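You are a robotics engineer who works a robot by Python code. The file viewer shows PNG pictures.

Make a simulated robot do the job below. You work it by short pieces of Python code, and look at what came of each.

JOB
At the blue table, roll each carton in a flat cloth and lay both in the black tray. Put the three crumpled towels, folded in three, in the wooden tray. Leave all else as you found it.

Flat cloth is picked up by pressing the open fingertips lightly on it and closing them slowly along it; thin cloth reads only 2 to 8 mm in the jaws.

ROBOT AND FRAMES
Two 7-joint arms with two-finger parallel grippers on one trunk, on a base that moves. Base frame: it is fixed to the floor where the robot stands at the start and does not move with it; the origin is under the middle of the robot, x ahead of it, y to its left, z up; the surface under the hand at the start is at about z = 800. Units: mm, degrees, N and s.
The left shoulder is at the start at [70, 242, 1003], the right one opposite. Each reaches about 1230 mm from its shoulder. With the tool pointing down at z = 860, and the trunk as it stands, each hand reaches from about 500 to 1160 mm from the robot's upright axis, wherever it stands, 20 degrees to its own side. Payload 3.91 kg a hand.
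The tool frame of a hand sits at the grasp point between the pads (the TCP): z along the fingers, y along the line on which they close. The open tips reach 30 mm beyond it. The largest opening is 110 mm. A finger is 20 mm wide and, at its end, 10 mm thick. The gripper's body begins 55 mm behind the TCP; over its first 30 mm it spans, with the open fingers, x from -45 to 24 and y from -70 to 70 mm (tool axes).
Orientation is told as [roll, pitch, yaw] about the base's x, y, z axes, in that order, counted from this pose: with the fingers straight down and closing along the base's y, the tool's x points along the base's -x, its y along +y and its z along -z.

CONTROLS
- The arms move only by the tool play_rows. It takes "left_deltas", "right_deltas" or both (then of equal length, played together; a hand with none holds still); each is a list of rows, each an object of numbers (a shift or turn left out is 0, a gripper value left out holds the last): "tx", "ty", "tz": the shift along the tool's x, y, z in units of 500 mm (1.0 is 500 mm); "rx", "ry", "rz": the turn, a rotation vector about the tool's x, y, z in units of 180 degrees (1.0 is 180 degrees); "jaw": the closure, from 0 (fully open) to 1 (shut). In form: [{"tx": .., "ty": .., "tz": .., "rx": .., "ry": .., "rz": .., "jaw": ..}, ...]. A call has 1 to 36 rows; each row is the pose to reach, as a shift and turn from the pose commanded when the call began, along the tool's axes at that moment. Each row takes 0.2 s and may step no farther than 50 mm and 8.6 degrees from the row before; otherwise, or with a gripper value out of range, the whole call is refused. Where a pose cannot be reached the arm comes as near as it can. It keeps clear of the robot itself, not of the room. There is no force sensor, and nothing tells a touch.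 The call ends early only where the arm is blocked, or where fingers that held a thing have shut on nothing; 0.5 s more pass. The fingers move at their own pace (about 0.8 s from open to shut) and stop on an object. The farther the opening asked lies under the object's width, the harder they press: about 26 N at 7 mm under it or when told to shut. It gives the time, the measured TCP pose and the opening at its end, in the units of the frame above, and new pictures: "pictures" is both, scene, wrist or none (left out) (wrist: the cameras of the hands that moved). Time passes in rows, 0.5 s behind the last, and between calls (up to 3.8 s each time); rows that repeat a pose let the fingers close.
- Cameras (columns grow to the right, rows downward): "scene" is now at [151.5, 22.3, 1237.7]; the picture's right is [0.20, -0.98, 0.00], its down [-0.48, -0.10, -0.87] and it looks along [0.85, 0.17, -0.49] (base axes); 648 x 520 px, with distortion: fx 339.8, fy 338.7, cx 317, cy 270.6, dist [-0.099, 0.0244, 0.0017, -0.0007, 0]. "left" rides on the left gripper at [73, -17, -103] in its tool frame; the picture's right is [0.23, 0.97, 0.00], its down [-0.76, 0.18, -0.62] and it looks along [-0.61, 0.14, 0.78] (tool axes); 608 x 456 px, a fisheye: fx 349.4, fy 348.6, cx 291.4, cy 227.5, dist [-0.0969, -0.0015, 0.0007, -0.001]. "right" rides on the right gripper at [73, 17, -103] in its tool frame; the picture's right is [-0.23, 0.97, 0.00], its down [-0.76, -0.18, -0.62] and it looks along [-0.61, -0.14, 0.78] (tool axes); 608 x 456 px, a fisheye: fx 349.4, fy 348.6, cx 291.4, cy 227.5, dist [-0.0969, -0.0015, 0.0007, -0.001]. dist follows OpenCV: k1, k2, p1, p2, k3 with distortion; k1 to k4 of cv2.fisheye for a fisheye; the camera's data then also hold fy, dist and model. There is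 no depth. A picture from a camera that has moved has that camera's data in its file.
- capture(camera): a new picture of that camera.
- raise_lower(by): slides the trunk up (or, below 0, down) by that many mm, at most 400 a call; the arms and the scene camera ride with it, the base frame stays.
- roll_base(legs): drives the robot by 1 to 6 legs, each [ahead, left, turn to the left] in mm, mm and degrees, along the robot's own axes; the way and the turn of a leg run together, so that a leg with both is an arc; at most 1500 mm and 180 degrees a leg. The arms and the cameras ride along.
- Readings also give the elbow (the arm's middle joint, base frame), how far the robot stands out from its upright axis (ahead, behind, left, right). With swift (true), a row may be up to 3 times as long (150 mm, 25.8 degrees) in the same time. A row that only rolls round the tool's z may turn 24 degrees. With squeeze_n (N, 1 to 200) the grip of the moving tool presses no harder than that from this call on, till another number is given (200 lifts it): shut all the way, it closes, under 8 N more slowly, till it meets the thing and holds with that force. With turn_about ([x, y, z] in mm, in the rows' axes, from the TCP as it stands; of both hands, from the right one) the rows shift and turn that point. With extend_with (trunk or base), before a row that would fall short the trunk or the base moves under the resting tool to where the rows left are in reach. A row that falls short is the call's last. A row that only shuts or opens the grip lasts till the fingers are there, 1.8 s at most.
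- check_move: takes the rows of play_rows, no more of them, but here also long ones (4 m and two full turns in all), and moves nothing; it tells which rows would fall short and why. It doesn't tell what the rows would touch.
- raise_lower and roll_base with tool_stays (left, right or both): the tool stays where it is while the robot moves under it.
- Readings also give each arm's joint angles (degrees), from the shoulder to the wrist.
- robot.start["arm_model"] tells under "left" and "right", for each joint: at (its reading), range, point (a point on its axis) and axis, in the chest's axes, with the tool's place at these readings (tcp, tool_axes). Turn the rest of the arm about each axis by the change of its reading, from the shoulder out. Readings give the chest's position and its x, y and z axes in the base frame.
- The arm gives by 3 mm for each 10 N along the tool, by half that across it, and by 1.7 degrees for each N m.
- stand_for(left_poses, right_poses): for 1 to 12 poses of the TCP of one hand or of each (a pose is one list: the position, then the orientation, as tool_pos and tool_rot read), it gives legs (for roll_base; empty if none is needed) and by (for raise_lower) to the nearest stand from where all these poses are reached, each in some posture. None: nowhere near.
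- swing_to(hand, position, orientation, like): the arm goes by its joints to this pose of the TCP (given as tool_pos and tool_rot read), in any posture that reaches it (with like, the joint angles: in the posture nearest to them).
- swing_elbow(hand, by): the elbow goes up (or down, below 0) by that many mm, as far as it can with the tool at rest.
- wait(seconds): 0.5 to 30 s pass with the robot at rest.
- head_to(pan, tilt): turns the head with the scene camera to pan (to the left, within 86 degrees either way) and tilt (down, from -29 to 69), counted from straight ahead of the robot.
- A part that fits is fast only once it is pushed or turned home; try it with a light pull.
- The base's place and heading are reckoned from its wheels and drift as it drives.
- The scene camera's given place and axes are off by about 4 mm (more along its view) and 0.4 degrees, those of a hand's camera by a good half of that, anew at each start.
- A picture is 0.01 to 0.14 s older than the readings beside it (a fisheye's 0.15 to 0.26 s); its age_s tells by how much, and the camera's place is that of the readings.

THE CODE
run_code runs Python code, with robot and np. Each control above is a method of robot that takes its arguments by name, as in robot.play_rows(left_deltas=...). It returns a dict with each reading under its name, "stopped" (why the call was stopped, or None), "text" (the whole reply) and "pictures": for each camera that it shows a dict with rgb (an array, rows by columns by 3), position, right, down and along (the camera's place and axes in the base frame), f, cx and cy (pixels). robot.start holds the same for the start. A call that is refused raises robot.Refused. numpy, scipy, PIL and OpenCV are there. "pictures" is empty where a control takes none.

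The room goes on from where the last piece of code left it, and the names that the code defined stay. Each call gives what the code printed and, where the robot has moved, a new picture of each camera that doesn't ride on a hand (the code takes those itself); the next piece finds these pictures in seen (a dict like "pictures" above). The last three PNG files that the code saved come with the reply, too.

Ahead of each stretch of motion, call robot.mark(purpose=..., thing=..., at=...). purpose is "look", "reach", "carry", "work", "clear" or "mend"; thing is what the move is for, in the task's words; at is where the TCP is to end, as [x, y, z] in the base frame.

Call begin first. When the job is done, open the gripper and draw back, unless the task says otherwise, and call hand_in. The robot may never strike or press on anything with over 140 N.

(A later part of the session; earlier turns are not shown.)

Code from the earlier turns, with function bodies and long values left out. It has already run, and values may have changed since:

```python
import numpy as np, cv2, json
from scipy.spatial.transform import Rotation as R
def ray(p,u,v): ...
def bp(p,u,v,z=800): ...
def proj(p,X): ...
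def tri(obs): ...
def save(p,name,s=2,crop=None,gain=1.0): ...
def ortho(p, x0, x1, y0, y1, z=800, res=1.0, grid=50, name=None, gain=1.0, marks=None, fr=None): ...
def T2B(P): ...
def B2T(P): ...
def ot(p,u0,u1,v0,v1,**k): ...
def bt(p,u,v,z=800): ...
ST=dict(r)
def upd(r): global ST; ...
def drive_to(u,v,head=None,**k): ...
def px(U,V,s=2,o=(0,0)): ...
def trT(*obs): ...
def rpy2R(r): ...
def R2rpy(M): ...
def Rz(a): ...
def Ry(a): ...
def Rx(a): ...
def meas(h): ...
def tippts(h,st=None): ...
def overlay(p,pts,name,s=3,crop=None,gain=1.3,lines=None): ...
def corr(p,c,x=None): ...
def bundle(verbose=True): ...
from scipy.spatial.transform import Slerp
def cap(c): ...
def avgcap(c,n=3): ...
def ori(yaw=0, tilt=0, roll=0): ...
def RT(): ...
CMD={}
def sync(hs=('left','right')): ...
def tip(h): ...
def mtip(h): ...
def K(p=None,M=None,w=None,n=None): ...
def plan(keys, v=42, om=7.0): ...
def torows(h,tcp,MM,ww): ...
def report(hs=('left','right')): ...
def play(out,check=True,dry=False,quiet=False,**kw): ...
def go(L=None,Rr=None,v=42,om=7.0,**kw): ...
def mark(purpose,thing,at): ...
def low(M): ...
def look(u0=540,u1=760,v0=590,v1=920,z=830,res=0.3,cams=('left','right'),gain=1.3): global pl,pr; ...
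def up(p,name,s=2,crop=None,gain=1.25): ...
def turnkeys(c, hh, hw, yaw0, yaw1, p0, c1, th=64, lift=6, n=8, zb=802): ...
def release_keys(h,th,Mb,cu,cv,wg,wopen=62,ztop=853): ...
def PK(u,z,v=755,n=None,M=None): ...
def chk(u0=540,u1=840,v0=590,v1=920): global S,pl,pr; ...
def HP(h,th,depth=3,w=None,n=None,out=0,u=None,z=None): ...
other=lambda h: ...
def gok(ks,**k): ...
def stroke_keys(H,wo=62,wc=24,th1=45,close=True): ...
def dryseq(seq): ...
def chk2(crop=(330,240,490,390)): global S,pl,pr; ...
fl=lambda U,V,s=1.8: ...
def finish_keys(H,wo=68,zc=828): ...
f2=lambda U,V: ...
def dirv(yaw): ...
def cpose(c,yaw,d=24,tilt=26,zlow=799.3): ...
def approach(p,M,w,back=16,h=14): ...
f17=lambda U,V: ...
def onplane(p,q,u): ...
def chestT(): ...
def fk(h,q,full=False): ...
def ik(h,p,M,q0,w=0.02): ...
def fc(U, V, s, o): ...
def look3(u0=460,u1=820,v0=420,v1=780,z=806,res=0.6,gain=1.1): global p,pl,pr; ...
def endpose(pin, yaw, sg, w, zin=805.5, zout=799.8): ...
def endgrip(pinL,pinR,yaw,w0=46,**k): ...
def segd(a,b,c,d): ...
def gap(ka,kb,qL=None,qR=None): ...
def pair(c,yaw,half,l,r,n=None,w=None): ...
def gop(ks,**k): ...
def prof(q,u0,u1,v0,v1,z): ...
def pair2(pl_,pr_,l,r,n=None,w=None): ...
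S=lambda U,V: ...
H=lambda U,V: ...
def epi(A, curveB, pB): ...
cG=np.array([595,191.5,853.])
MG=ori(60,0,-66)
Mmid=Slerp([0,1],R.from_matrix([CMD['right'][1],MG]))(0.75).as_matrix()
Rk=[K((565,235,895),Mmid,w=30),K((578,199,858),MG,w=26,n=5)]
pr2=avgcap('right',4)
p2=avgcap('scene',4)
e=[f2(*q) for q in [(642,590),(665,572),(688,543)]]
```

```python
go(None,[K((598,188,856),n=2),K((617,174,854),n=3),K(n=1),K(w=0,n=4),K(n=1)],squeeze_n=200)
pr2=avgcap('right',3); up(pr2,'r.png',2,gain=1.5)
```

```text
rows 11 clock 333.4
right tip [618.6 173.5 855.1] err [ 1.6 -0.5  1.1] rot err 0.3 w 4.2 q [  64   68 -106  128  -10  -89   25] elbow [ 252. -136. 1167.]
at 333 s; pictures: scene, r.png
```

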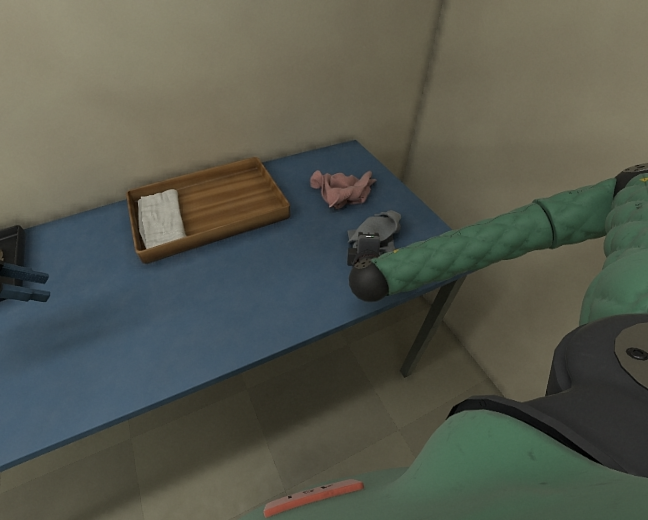

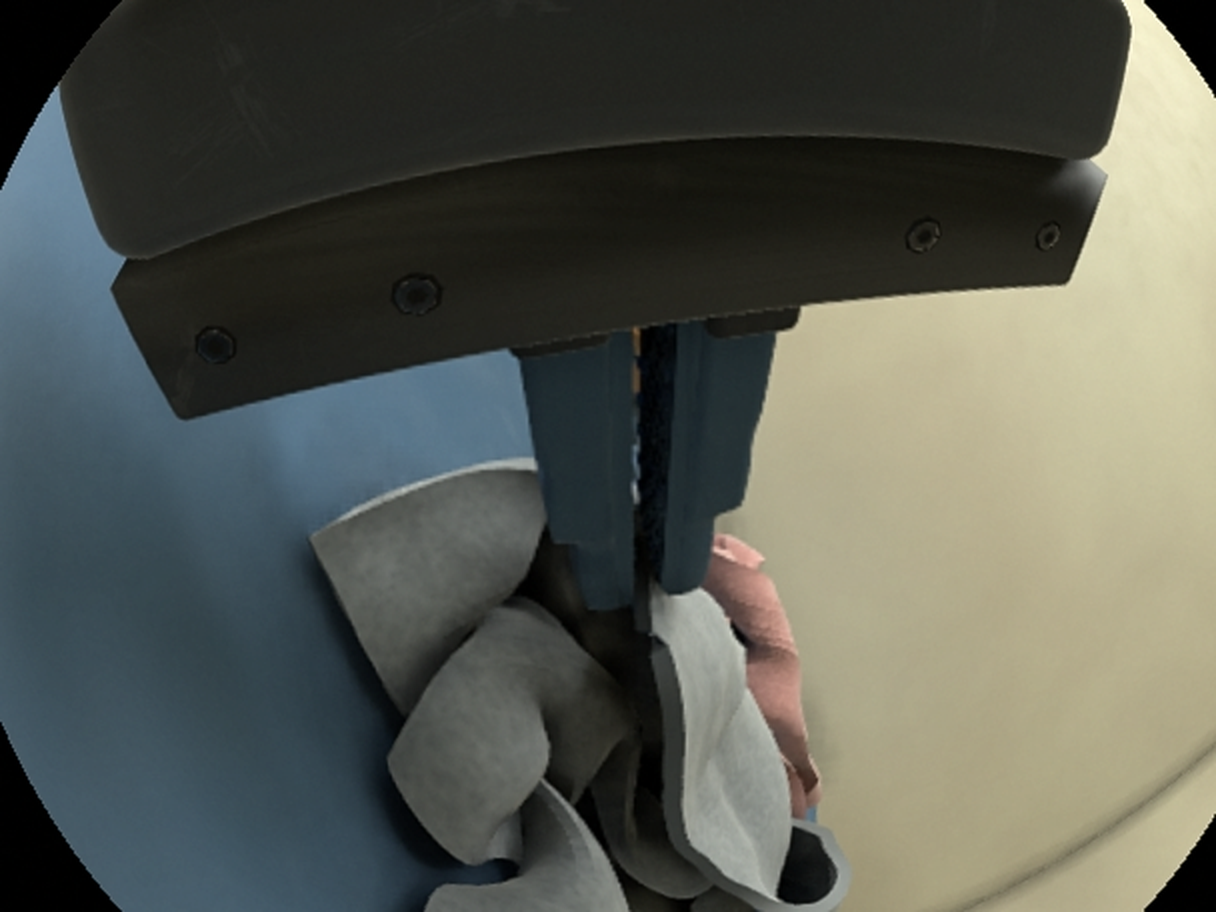

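```python
mark('work','grey towel',(620,500,1290))
Rk=[K((630,180,930),ori(62,5,-50)),K((635,260,1120),ori(70,20,-22)),K((630,400,1260),ori(80,35,-4)),K((625,480,1292),ori(85,40,0),n=6)]
go(None,Rk,v=40,om=6,dry=True)
go(None,Rk,v=40,om=6)
upd(robot.head_to(pan=-6,tilt=40))
p=avgcap('scene',3); pl=avgcap('left',2); pr=avgcap('right',2)
save(p,'s.png',2,gain=1.3); up(pl,'l.png',2,gain=1.4); up(pr,'r.png',2,gain=1.4)
```

```text
CHECK: 20 every row is in reach
rows 20 clock 338.5
right tip [ 624.8  481.4 1291.9] err [-0.2  1.4 -0.1] rot err 0.1 w 3.9 q [ 96  56 -75 120 116 -68 -21] elbow [ 368.  -80. 1323.]
at 341 s; pictures: scene, s.png, l.png, r.png
```

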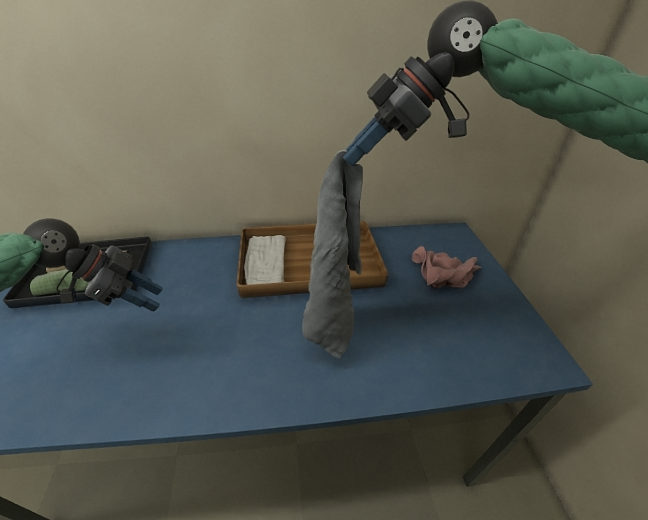

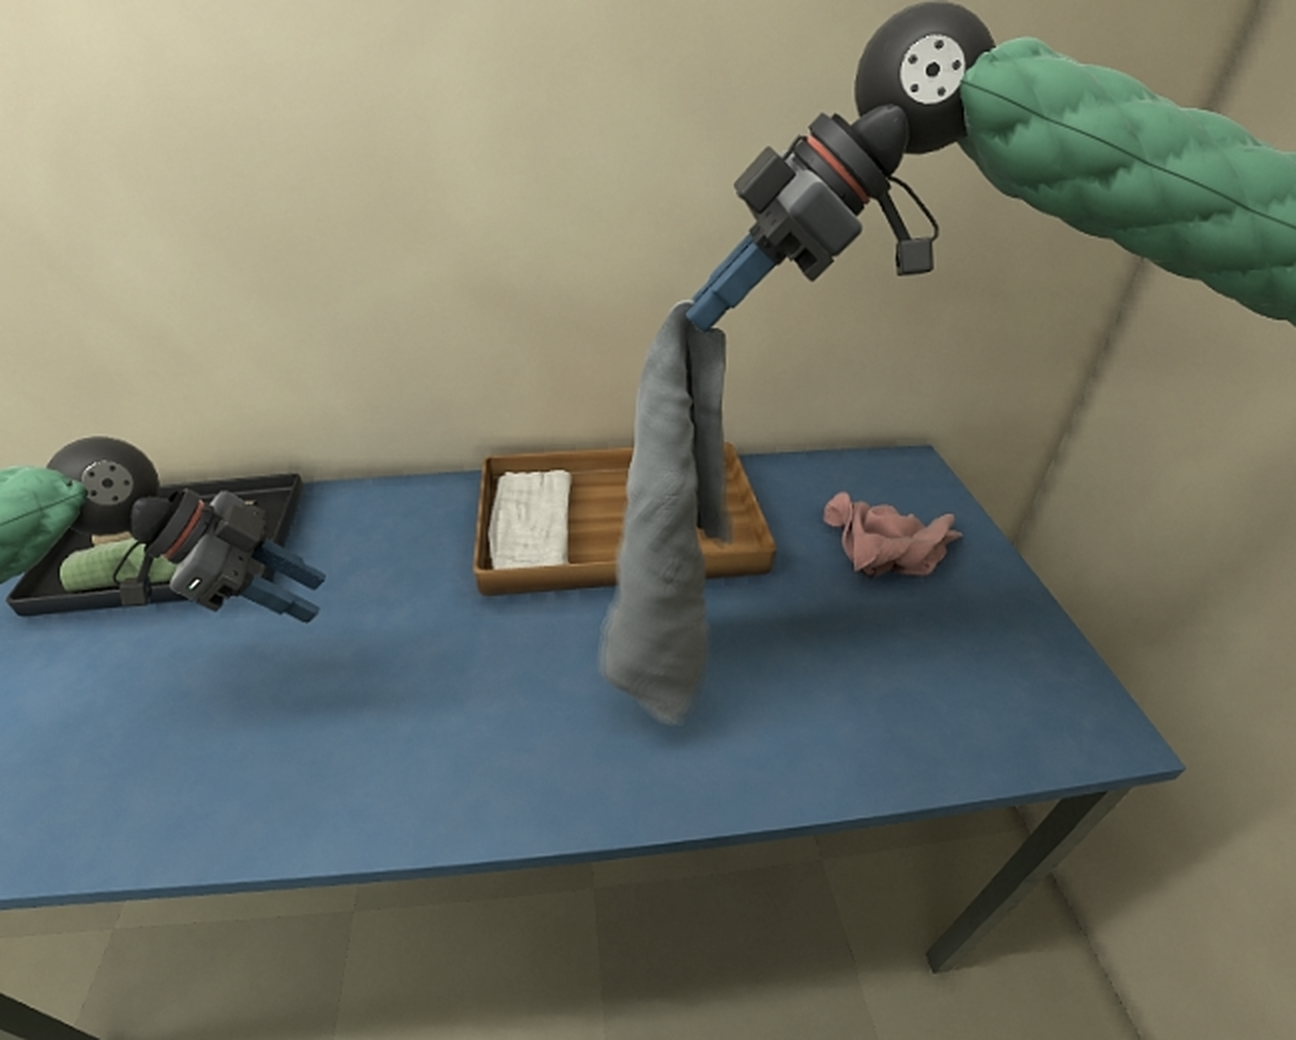

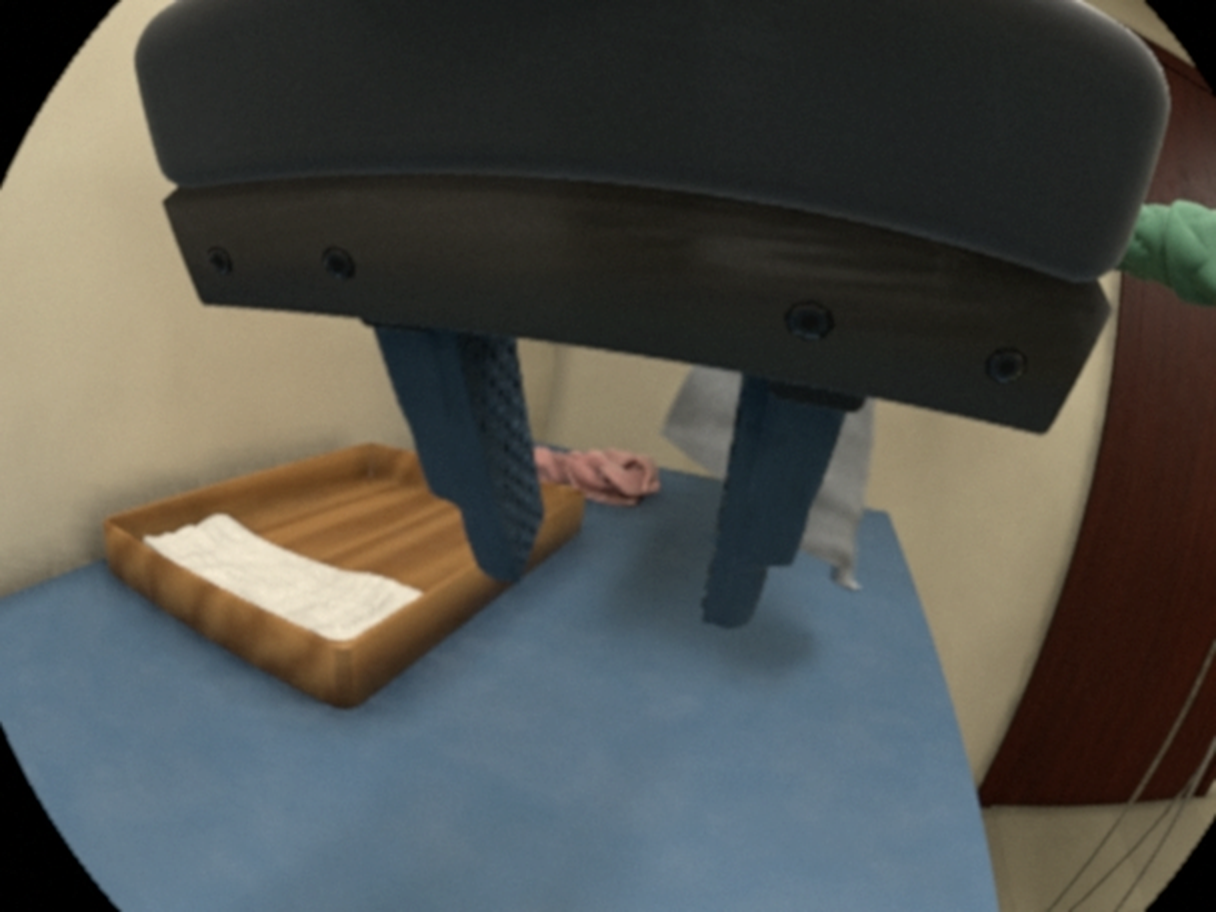

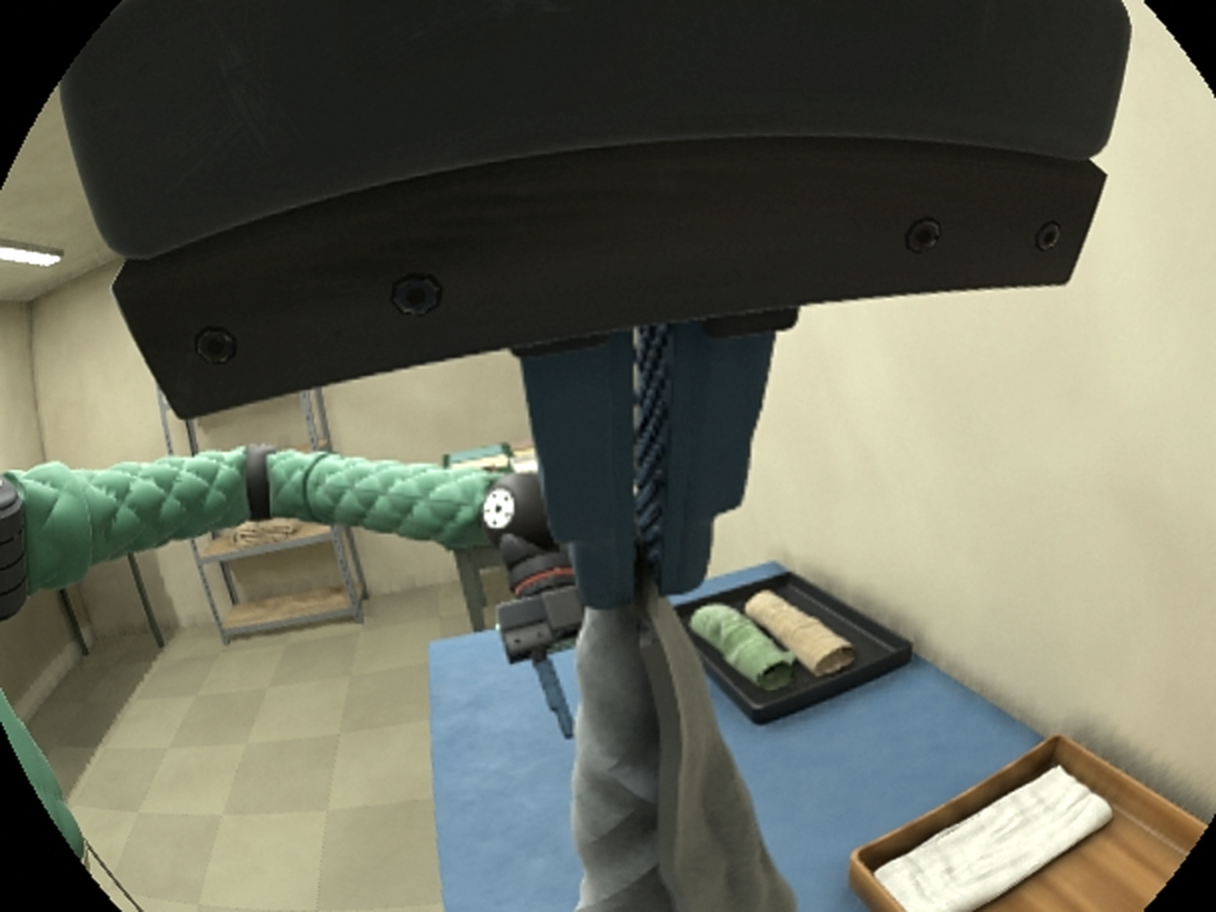

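```python
MH=Rx(32)@ori(-68,0,0)
print(ik('right',np.array([625,490,1290.]),MH,[96,56,-75,120,116,-68,140]))
print(ik('right',np.array([490,495,985.]),Rx(32)@ori(-50,0,0),[87,50,-100,141,67,-74,140]))
print(ik('left',np.array([625,700,1065.]),ori(-90,72),ST['left_joint angles']))
mark('reach','grey towel',(625,560,1060))
Lk=[K((630,700,1065),ori(-88,72),w=42,n=22)]; Rk=[K((625,490,1288),MH,n=22)]
go(Lk,Rk,dry=True,om=8)
rv=R.from_matrix(CMD['right'][1].T@MH).as_rotvec(degrees=True); print(rv)
```

```text
(array([ 97.85170526,  51.46159739, -76.75071328, 115.99914764,
       115.68747661, -75.68189976, 134.94802799]), np.float64(0.0018122415427586698))
(array([ 80.49343865,  59.23388307, -94.61695115, 135.88733447,
        85.65250317, -53.71789976, 124.37973158]), np.float64(0.008630233191306735))
(array([ 53.86888516,  60.07935392, -63.36323623, 117.36854776,
       131.35133379, -42.22124482, -64.15683397]), np.float64(0.009441534911175642))
CHECK: 22 every row is in reach
[ 10.03978326   6.07994041 153.56946998]
at 341 s; pictures: scene
```

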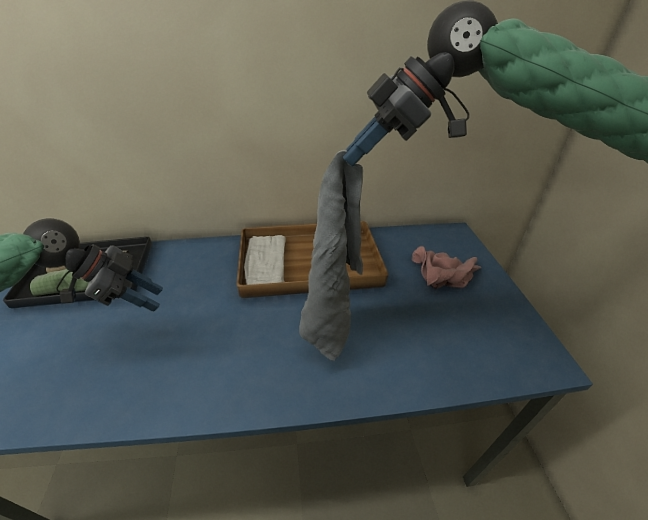

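```python
go(Lk,Rk,om=8)
p=cap('scene'); pl=cap('left'); pr=cap('right')
save(p,'s.png',4,crop=(190,110,440,380),gain=1.6); up(pl,'l.png',2,gain=1.4); up(pr,'r.png',2,gain=1.4)
```

```text
rows 22 clock 350.2
left tip [ 629.   699.2 1064. ] err [-1.  -0.8 -1. ] rot err 0.4 w 41.9 q [ 58  62 -68 119 132 -38 -64] elbow [ 295. 1293. 1139.]
right tip [ 624.7  490.3 1288.1] err [-0.3  0.3  0.1] rot err 0.4 w 3.9 q [114  53 -95 117 123 -67 130] elbow [ 368.  -59. 1420.]
at 351 s; pictures: scene, s.png, l.png, r.png
```

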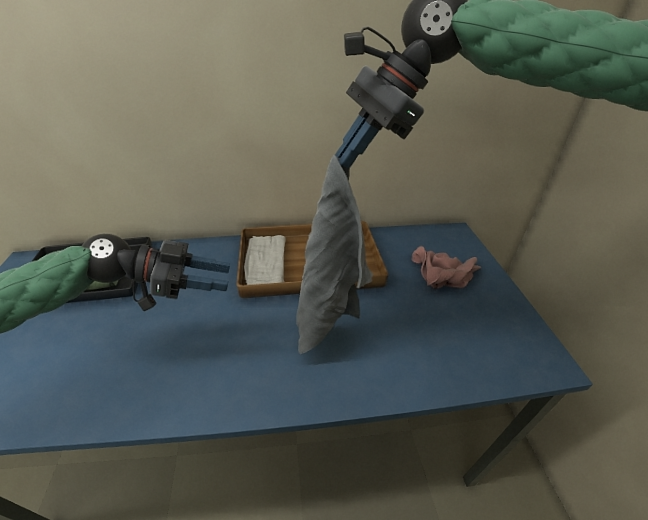

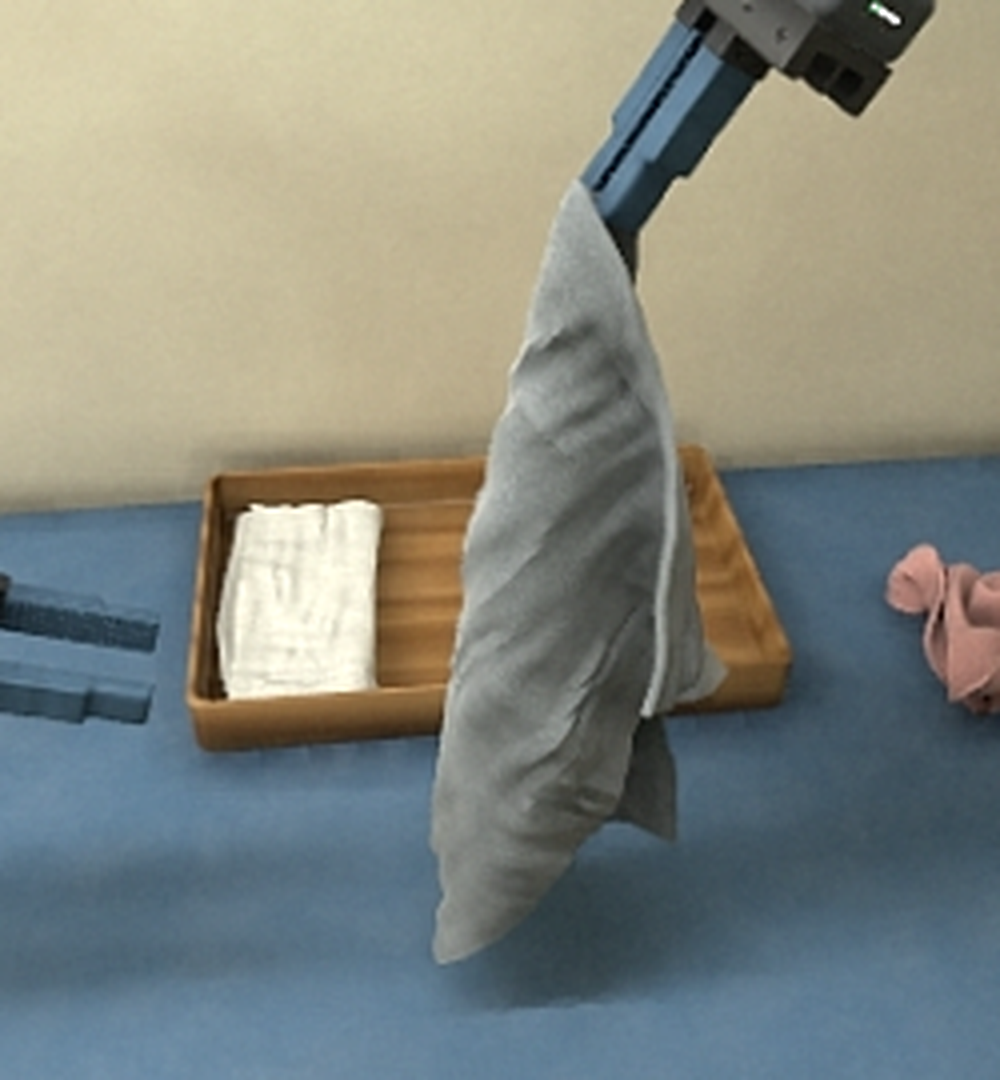

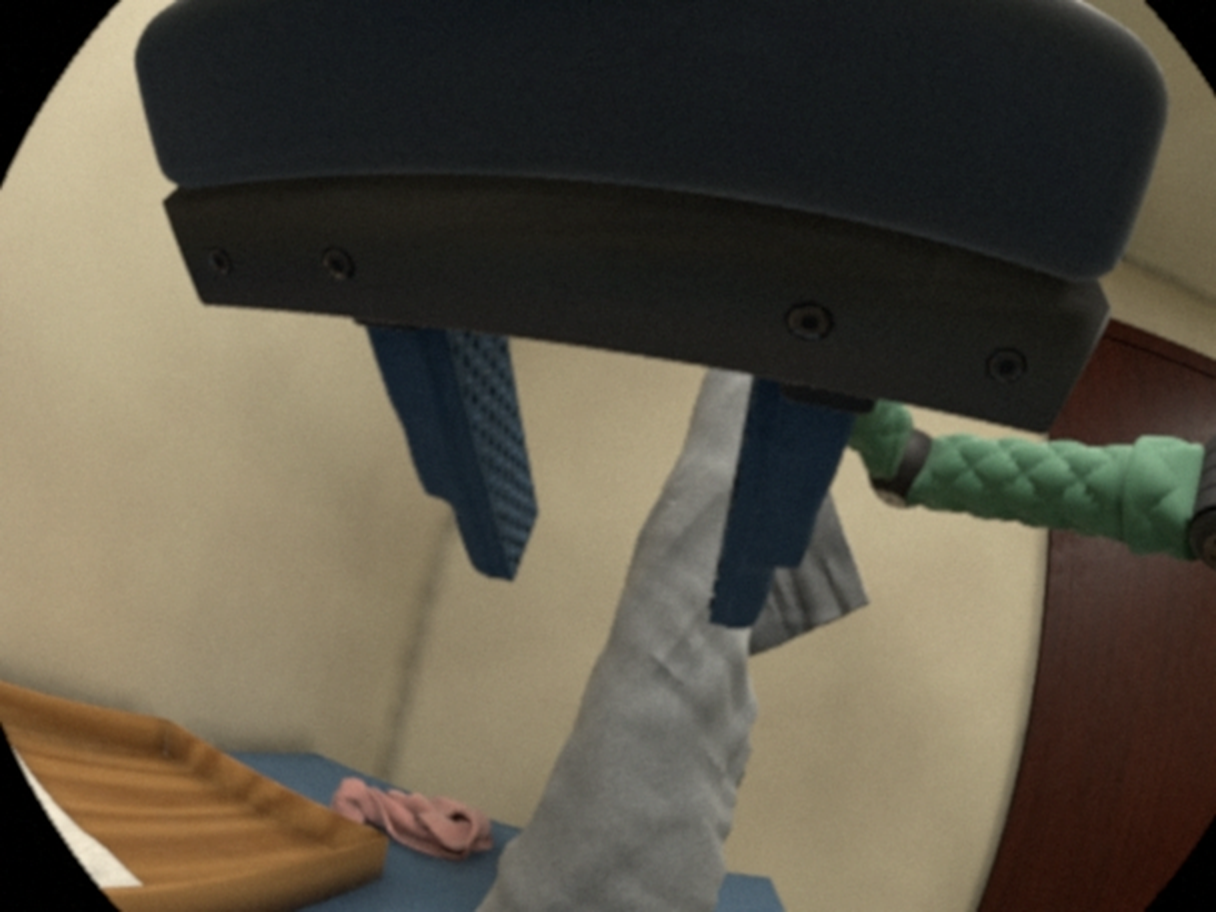

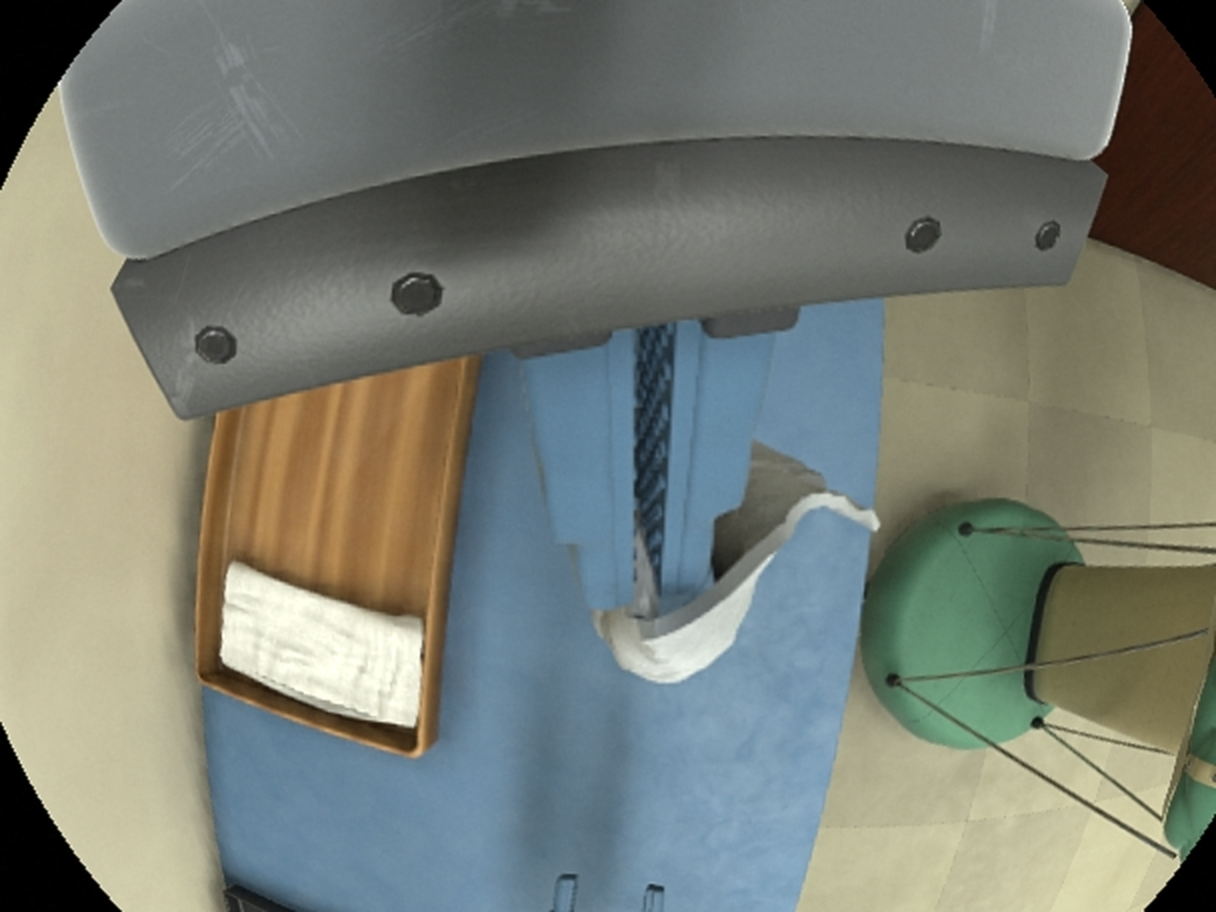

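```python
print(trT((p,px(648,716,4,(190,110))),(pl,f2(868,602)),(pr,f2(878,522))))
p=cap('scene'); pl=cap('left'); pr=cap('right')
save(p,'s.png',4,crop=(190,110,440,380),gain=1.6); up(pl,'l.png',2,gain=1.4); up(pr,'r.png',2,gain=1.4)
```

```text
(array([ 524.7,  471.7, 1108.9]), [7.9, 1.2, 8.1])
at 355 s; pictures: s.png, l.png, r.png
```

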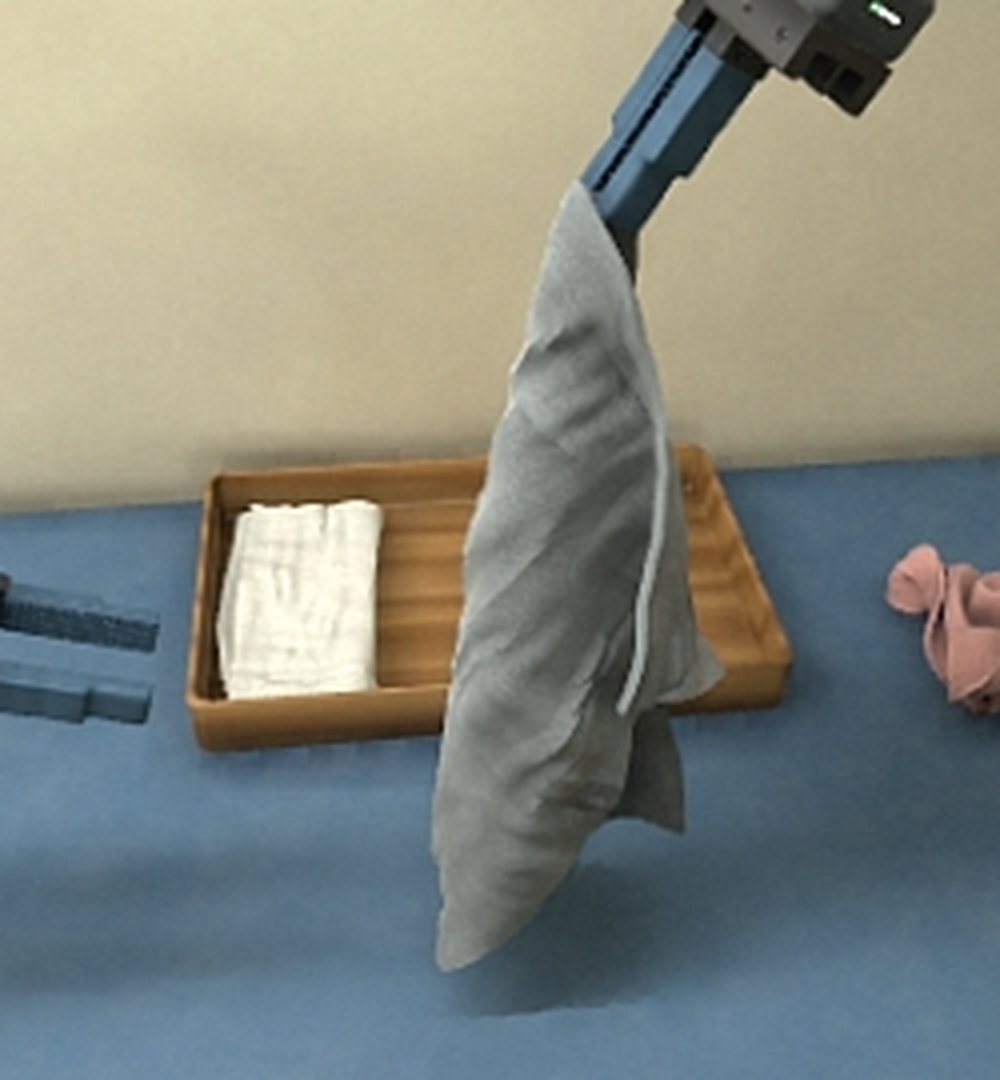

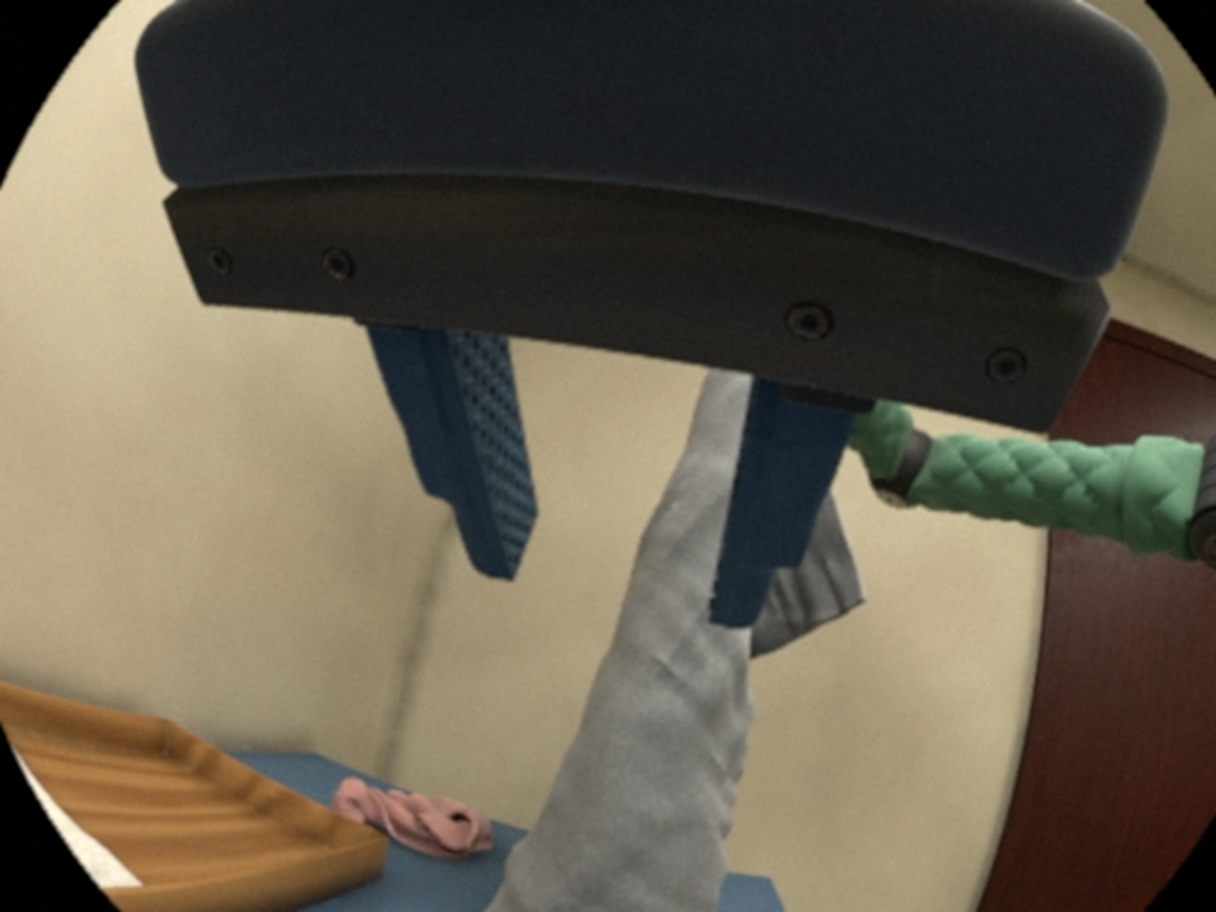

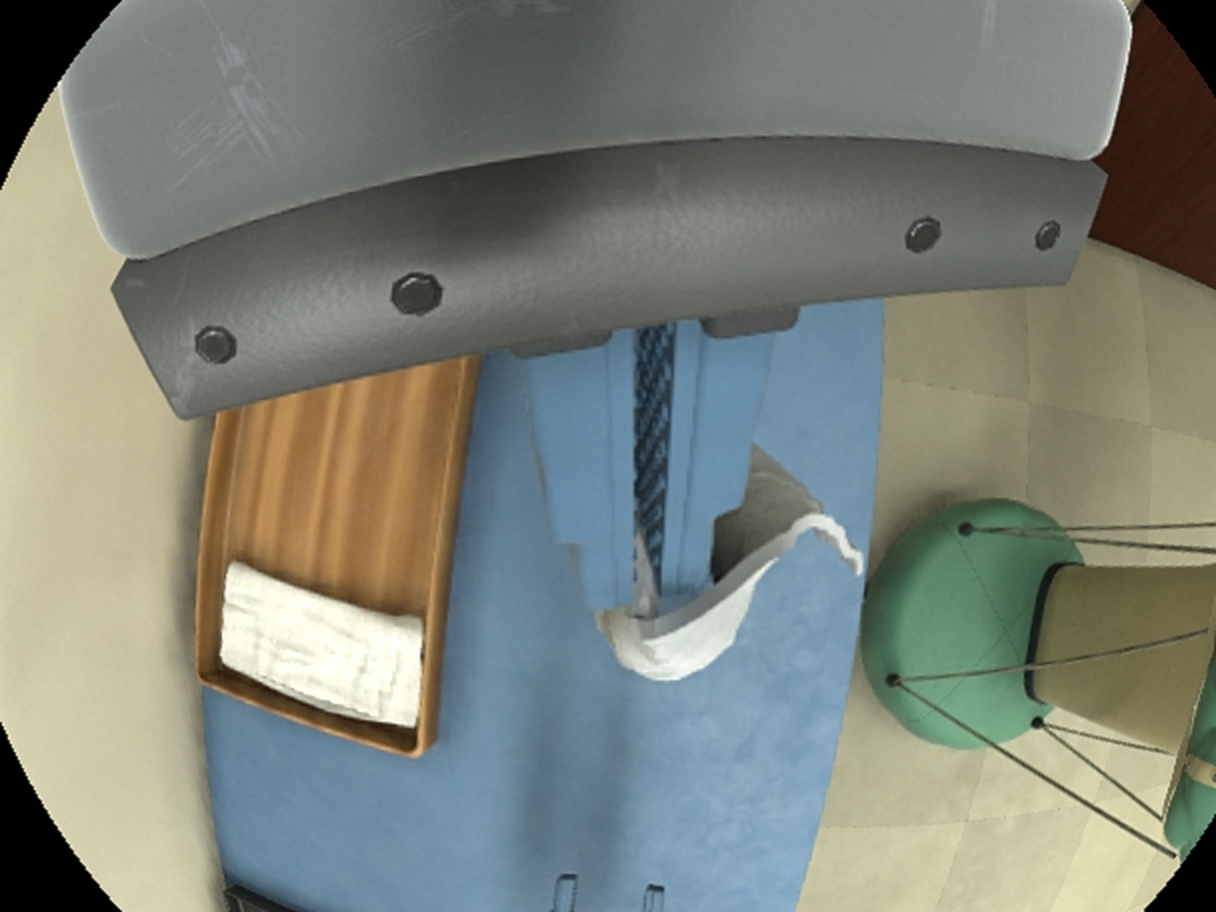

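```python
print(trT((p,px(622,714,4,(190,110))),(pl,f2(864,600)),(pr,f2(860,574))))
S=lambda U,V:(p,px(U,V,4,(190,110)))
e=[f2(*q) for q in [(864,600),(820,625),(780,645),(752,657)]]
for q in [(645,705),(680,697)]: print('long',epi(S(*q),e,pl))
e=[f2(*q) for q in [(864,600),(848,545),(830,495)]]
for q in [(637,670),(642,610)]: print('short',epi(S(*q),e,pl))
for du in (0,60):
  for yaw,tilt in ((-40,70),(-50,70),(-50,85)):
    M=ori(yaw,tilt); pt=np.array([525+du,480,1108.])+25*dirv(yaw)
    q,e=ik('left',pt,M,ST['left_joint angles']); q2,e2=ik('left',pt-60*M[:,2],M,ST['left_joint angles'])
    print(du,yaw,tilt,q.round(),round(e,1),q2.round(),round(e2,1),fk('left',q2,True)[0][3].round())
```

```text
(array([ 529.7,  489.5, 1106.6]), [0.9, 0.8, 0.2])
long (array([ 537.,  478., 1103.]), [0.0, 0.0])
long (array([ 550.,  459., 1093.]), [0.0, 0.0])
short (array([ 536.,  483., 1124.]), [0.0, 0.0])
short (array([ 547.,  481., 1147.]), [0.0, 0.0])
0 -40 70 [ 129.    6. -145.  139.  162.   65.  -28.] 30.6 [ 132.   10. -145.  142.  162.   60.  -28.] 46.3 [ 463.  902. 1617.]
0 -50 70 [ 132.    5. -145.  139.  162.   59.  -28.] 6.6 [ 45.  33. -57. 142.  30. -62.  38.] 28.5 [ 393. 1103.  967.]
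0 -50 85 [  80.   35. -103.  139.  162.   55.  -86.] 0.1 [  82.   41. -108.  142.  153.   51.  -80.] 21.2 [ 468. 1161. 1208.]
60 -40 70 [ 128.    8. -145.  133.  162.   58.  -28.] 25.2 [ 130.   13. -145.  140.  162.   61.  -32.] 25.4 [ 470.  936. 1599.]
60 -50 70 [ 130.    8. -145.  133.  162.   52.  -29.] 1.2 [ 132.   15. -145.  139.  162.   52.  -34.] 1.1 [ 455.  948. 1614.]
60 -50 85 [  83.   36. -104.  132.  162.   49.  -82.] 0.0 [  80.   42. -102.  139.  162.   48.  -86.] 0.0 [ 461. 1169. 1200.]
at 355 s; pictures: none, as the robot has not moved
```

```python
def follow(h,keys,v=42,om=7,every=3):
    out=plan({h:keys},v,om)[h]; q=np.array(ST[h+'_joint angles'],float)
    for i,(t,M) in enumerate(zip(out[0],out[1])):
        q,e=ik(h,t+30*M[:,2],M,q)
        if i%every==0 or i==len(out[0])-1: print(i,q.round().astype(int),round(e,1),fk(h,q,True)[0][3].round())
for du in (0,70):
    M=ori(-48,68); pt=np.array([527+du,483,1108.])+24*dirv(-48)+[0,0,6]
    Lk=[K(pt-130*dirv(-62)+[0,0,-5],ori(-65,60)),K(pt-60*dirv(-48),M),K(pt,M,n=4)]
    follow('left',Lk); go(Lk,dry=True)
```

```text
0 [ 60  64 -72 125 125 -32 -55] 0.0 [ 285. 1302. 1158.]
3 [ 65  64 -76 140  77 -27   0] 0.0 [ 292. 1302. 1177.]
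6 [ 106   51 -117  142   41  -21   55] 26.3 [ 399. 1232. 1370.]
9 [ 113   31 -126  142    0  -47  111] 31.2 [ 493. 1085. 1449.]
12 [ 117   22 -129  141    0  -57  120] 0.0 [ 509. 1007. 1498.]
13 [ 117   22 -128  140    0  -55  121] 0.0 [ 510. 1003. 1498.]
CHECK: 14 left hand would fall short: row 6, 7, 8, 9, 10, 11, 12 (row 6: joint 4 at its end (1 is at the shoulder); short by 19.0 mm and 3.0 degrees; another posture of the arm reaches the last pose; with extend_with the robot looks for a place from which the rows are in reach)
0 [ 62  62 -73 124 122 -31 -51] 0.0 [ 299. 1295. 1161.]
3 [ 66  57 -73 137  66 -35  14] 0.0 [ 347. 1264. 1157.]
6 [ 57  42 -67 139  33 -55  44] 0.0 [ 409. 1170. 1066.]
9 [ 56  34 -67 135  23 -61  48] 0.0 [ 439. 1106. 1030.]
11 [ 57  32 -67 132  24 -60  48] 0.0 [ 451. 1089. 1032.]
CHECK: 12 every row is in reach
at 355 s; pictures: scene
```

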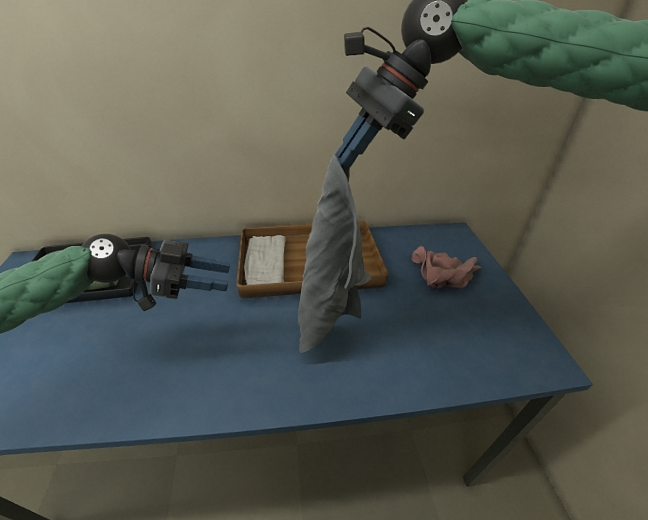

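```python
MH2=Rz(-18)@MH
Lk=[K((590,620,1095),ori(-72,64),w=48,n=6),K((574,566,1112),ori(-60,69),w=50,n=6)]
Rk=[K((662,490,1288),Rz(-9)@MH,n=6),K((700,490,1288),MH2,n=6)]
go(Lk,Rk,dry=True); go(Lk,Rk)
def shots(cr=(190,110,440,380)):
    global p,pl,pr
    p=cap('scene'); pl=cap('left'); pr=cap('right')
    save(p,'s.png',4,crop=cr,gain=1.6); up(pl,'l.png',2,gain=1.4); up(pr,'r.png',2,gain=1.4)
shots()
```

```text
CHECK: 12 every row is in reach
rows 12 clock 358.2
left tip [ 572.9  565.  1110.6] err [-1.1 -1.  -1.4] rot err 0.2 w 51.0 q [ 63  51 -73 139  37 -38  40] elbow [ 376. 1231. 1123.]
right tip [ 699.   490.8 1288.6] err [-1.   0.8  0.6] rot err 0.2 w 3.9 q [116  50 -99 112 115 -62 146] elbow [ 383.  -41. 1439.]
at 359 s; pictures: scene, s.png, l.png, r.png
```

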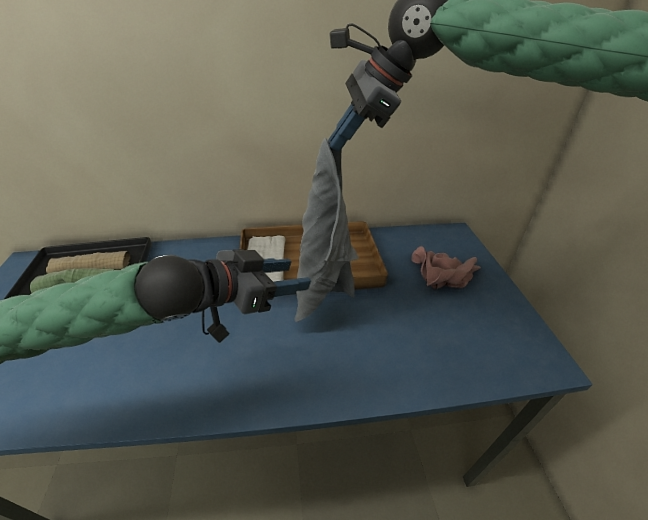

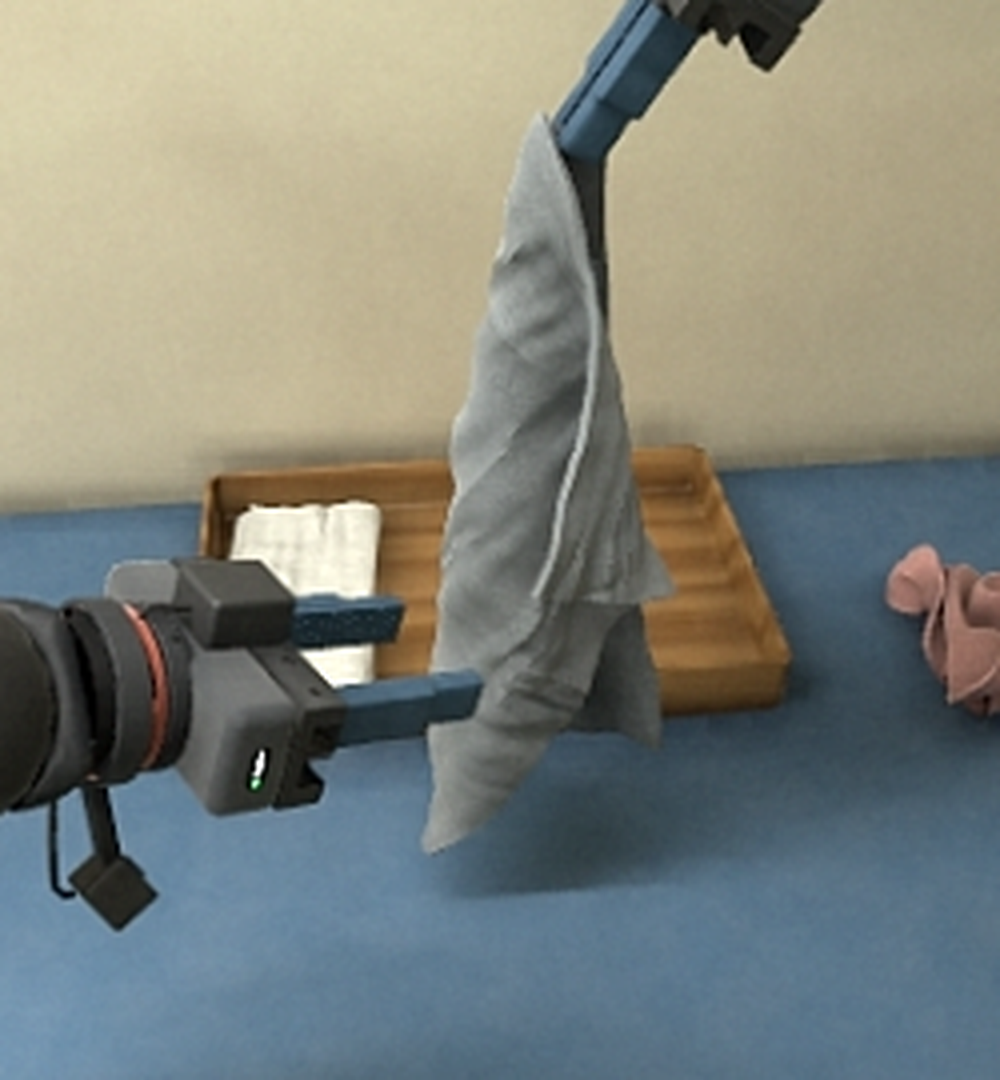

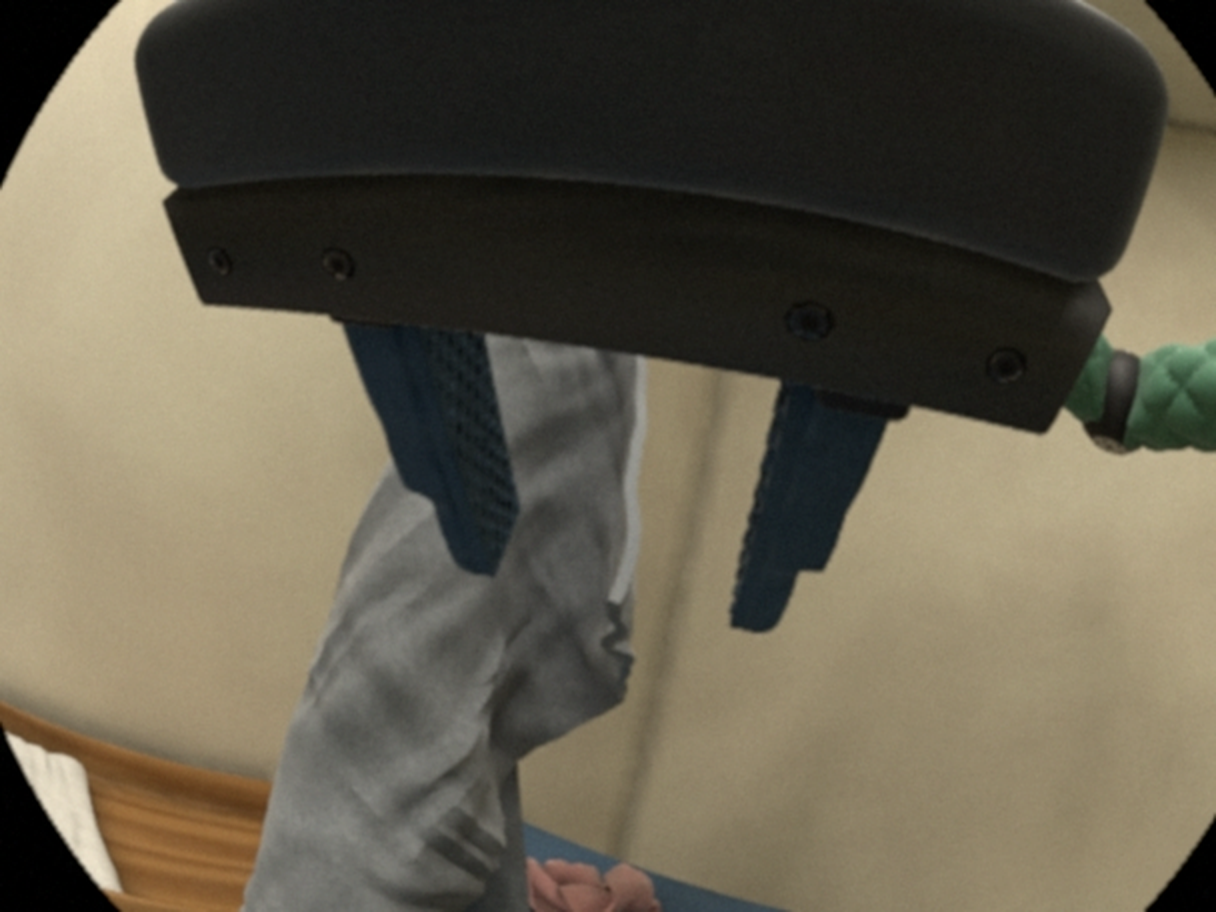

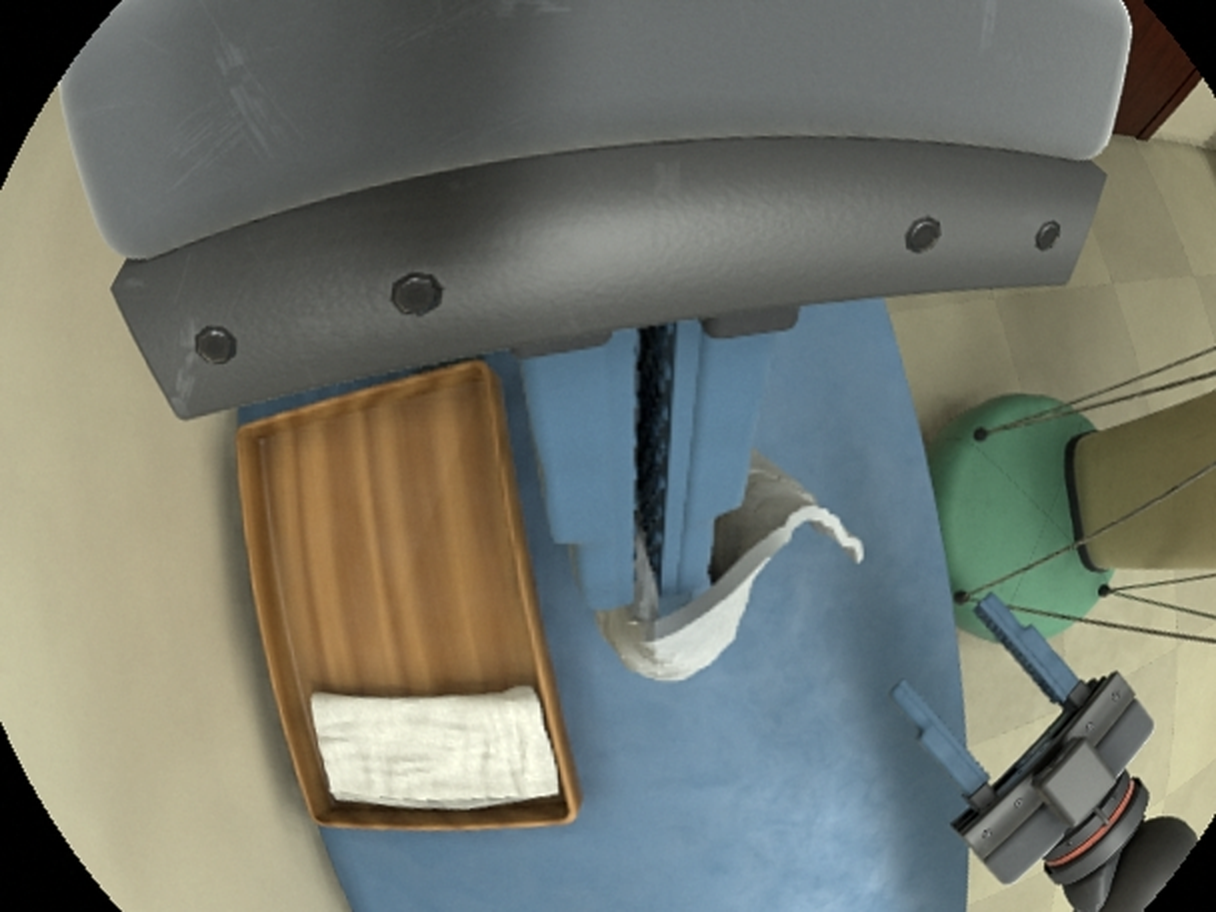

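```python
print(trT((p,px(537,600,4,(190,110))),(pl,f2(615,602)),(pr,f2(860,560))))
shots()
```

```text
(array([ 608.1,  514. , 1108.1]), [1.1, 0.9, 1.7])
at 362 s; pictures: s.png, l.png, r.png
```

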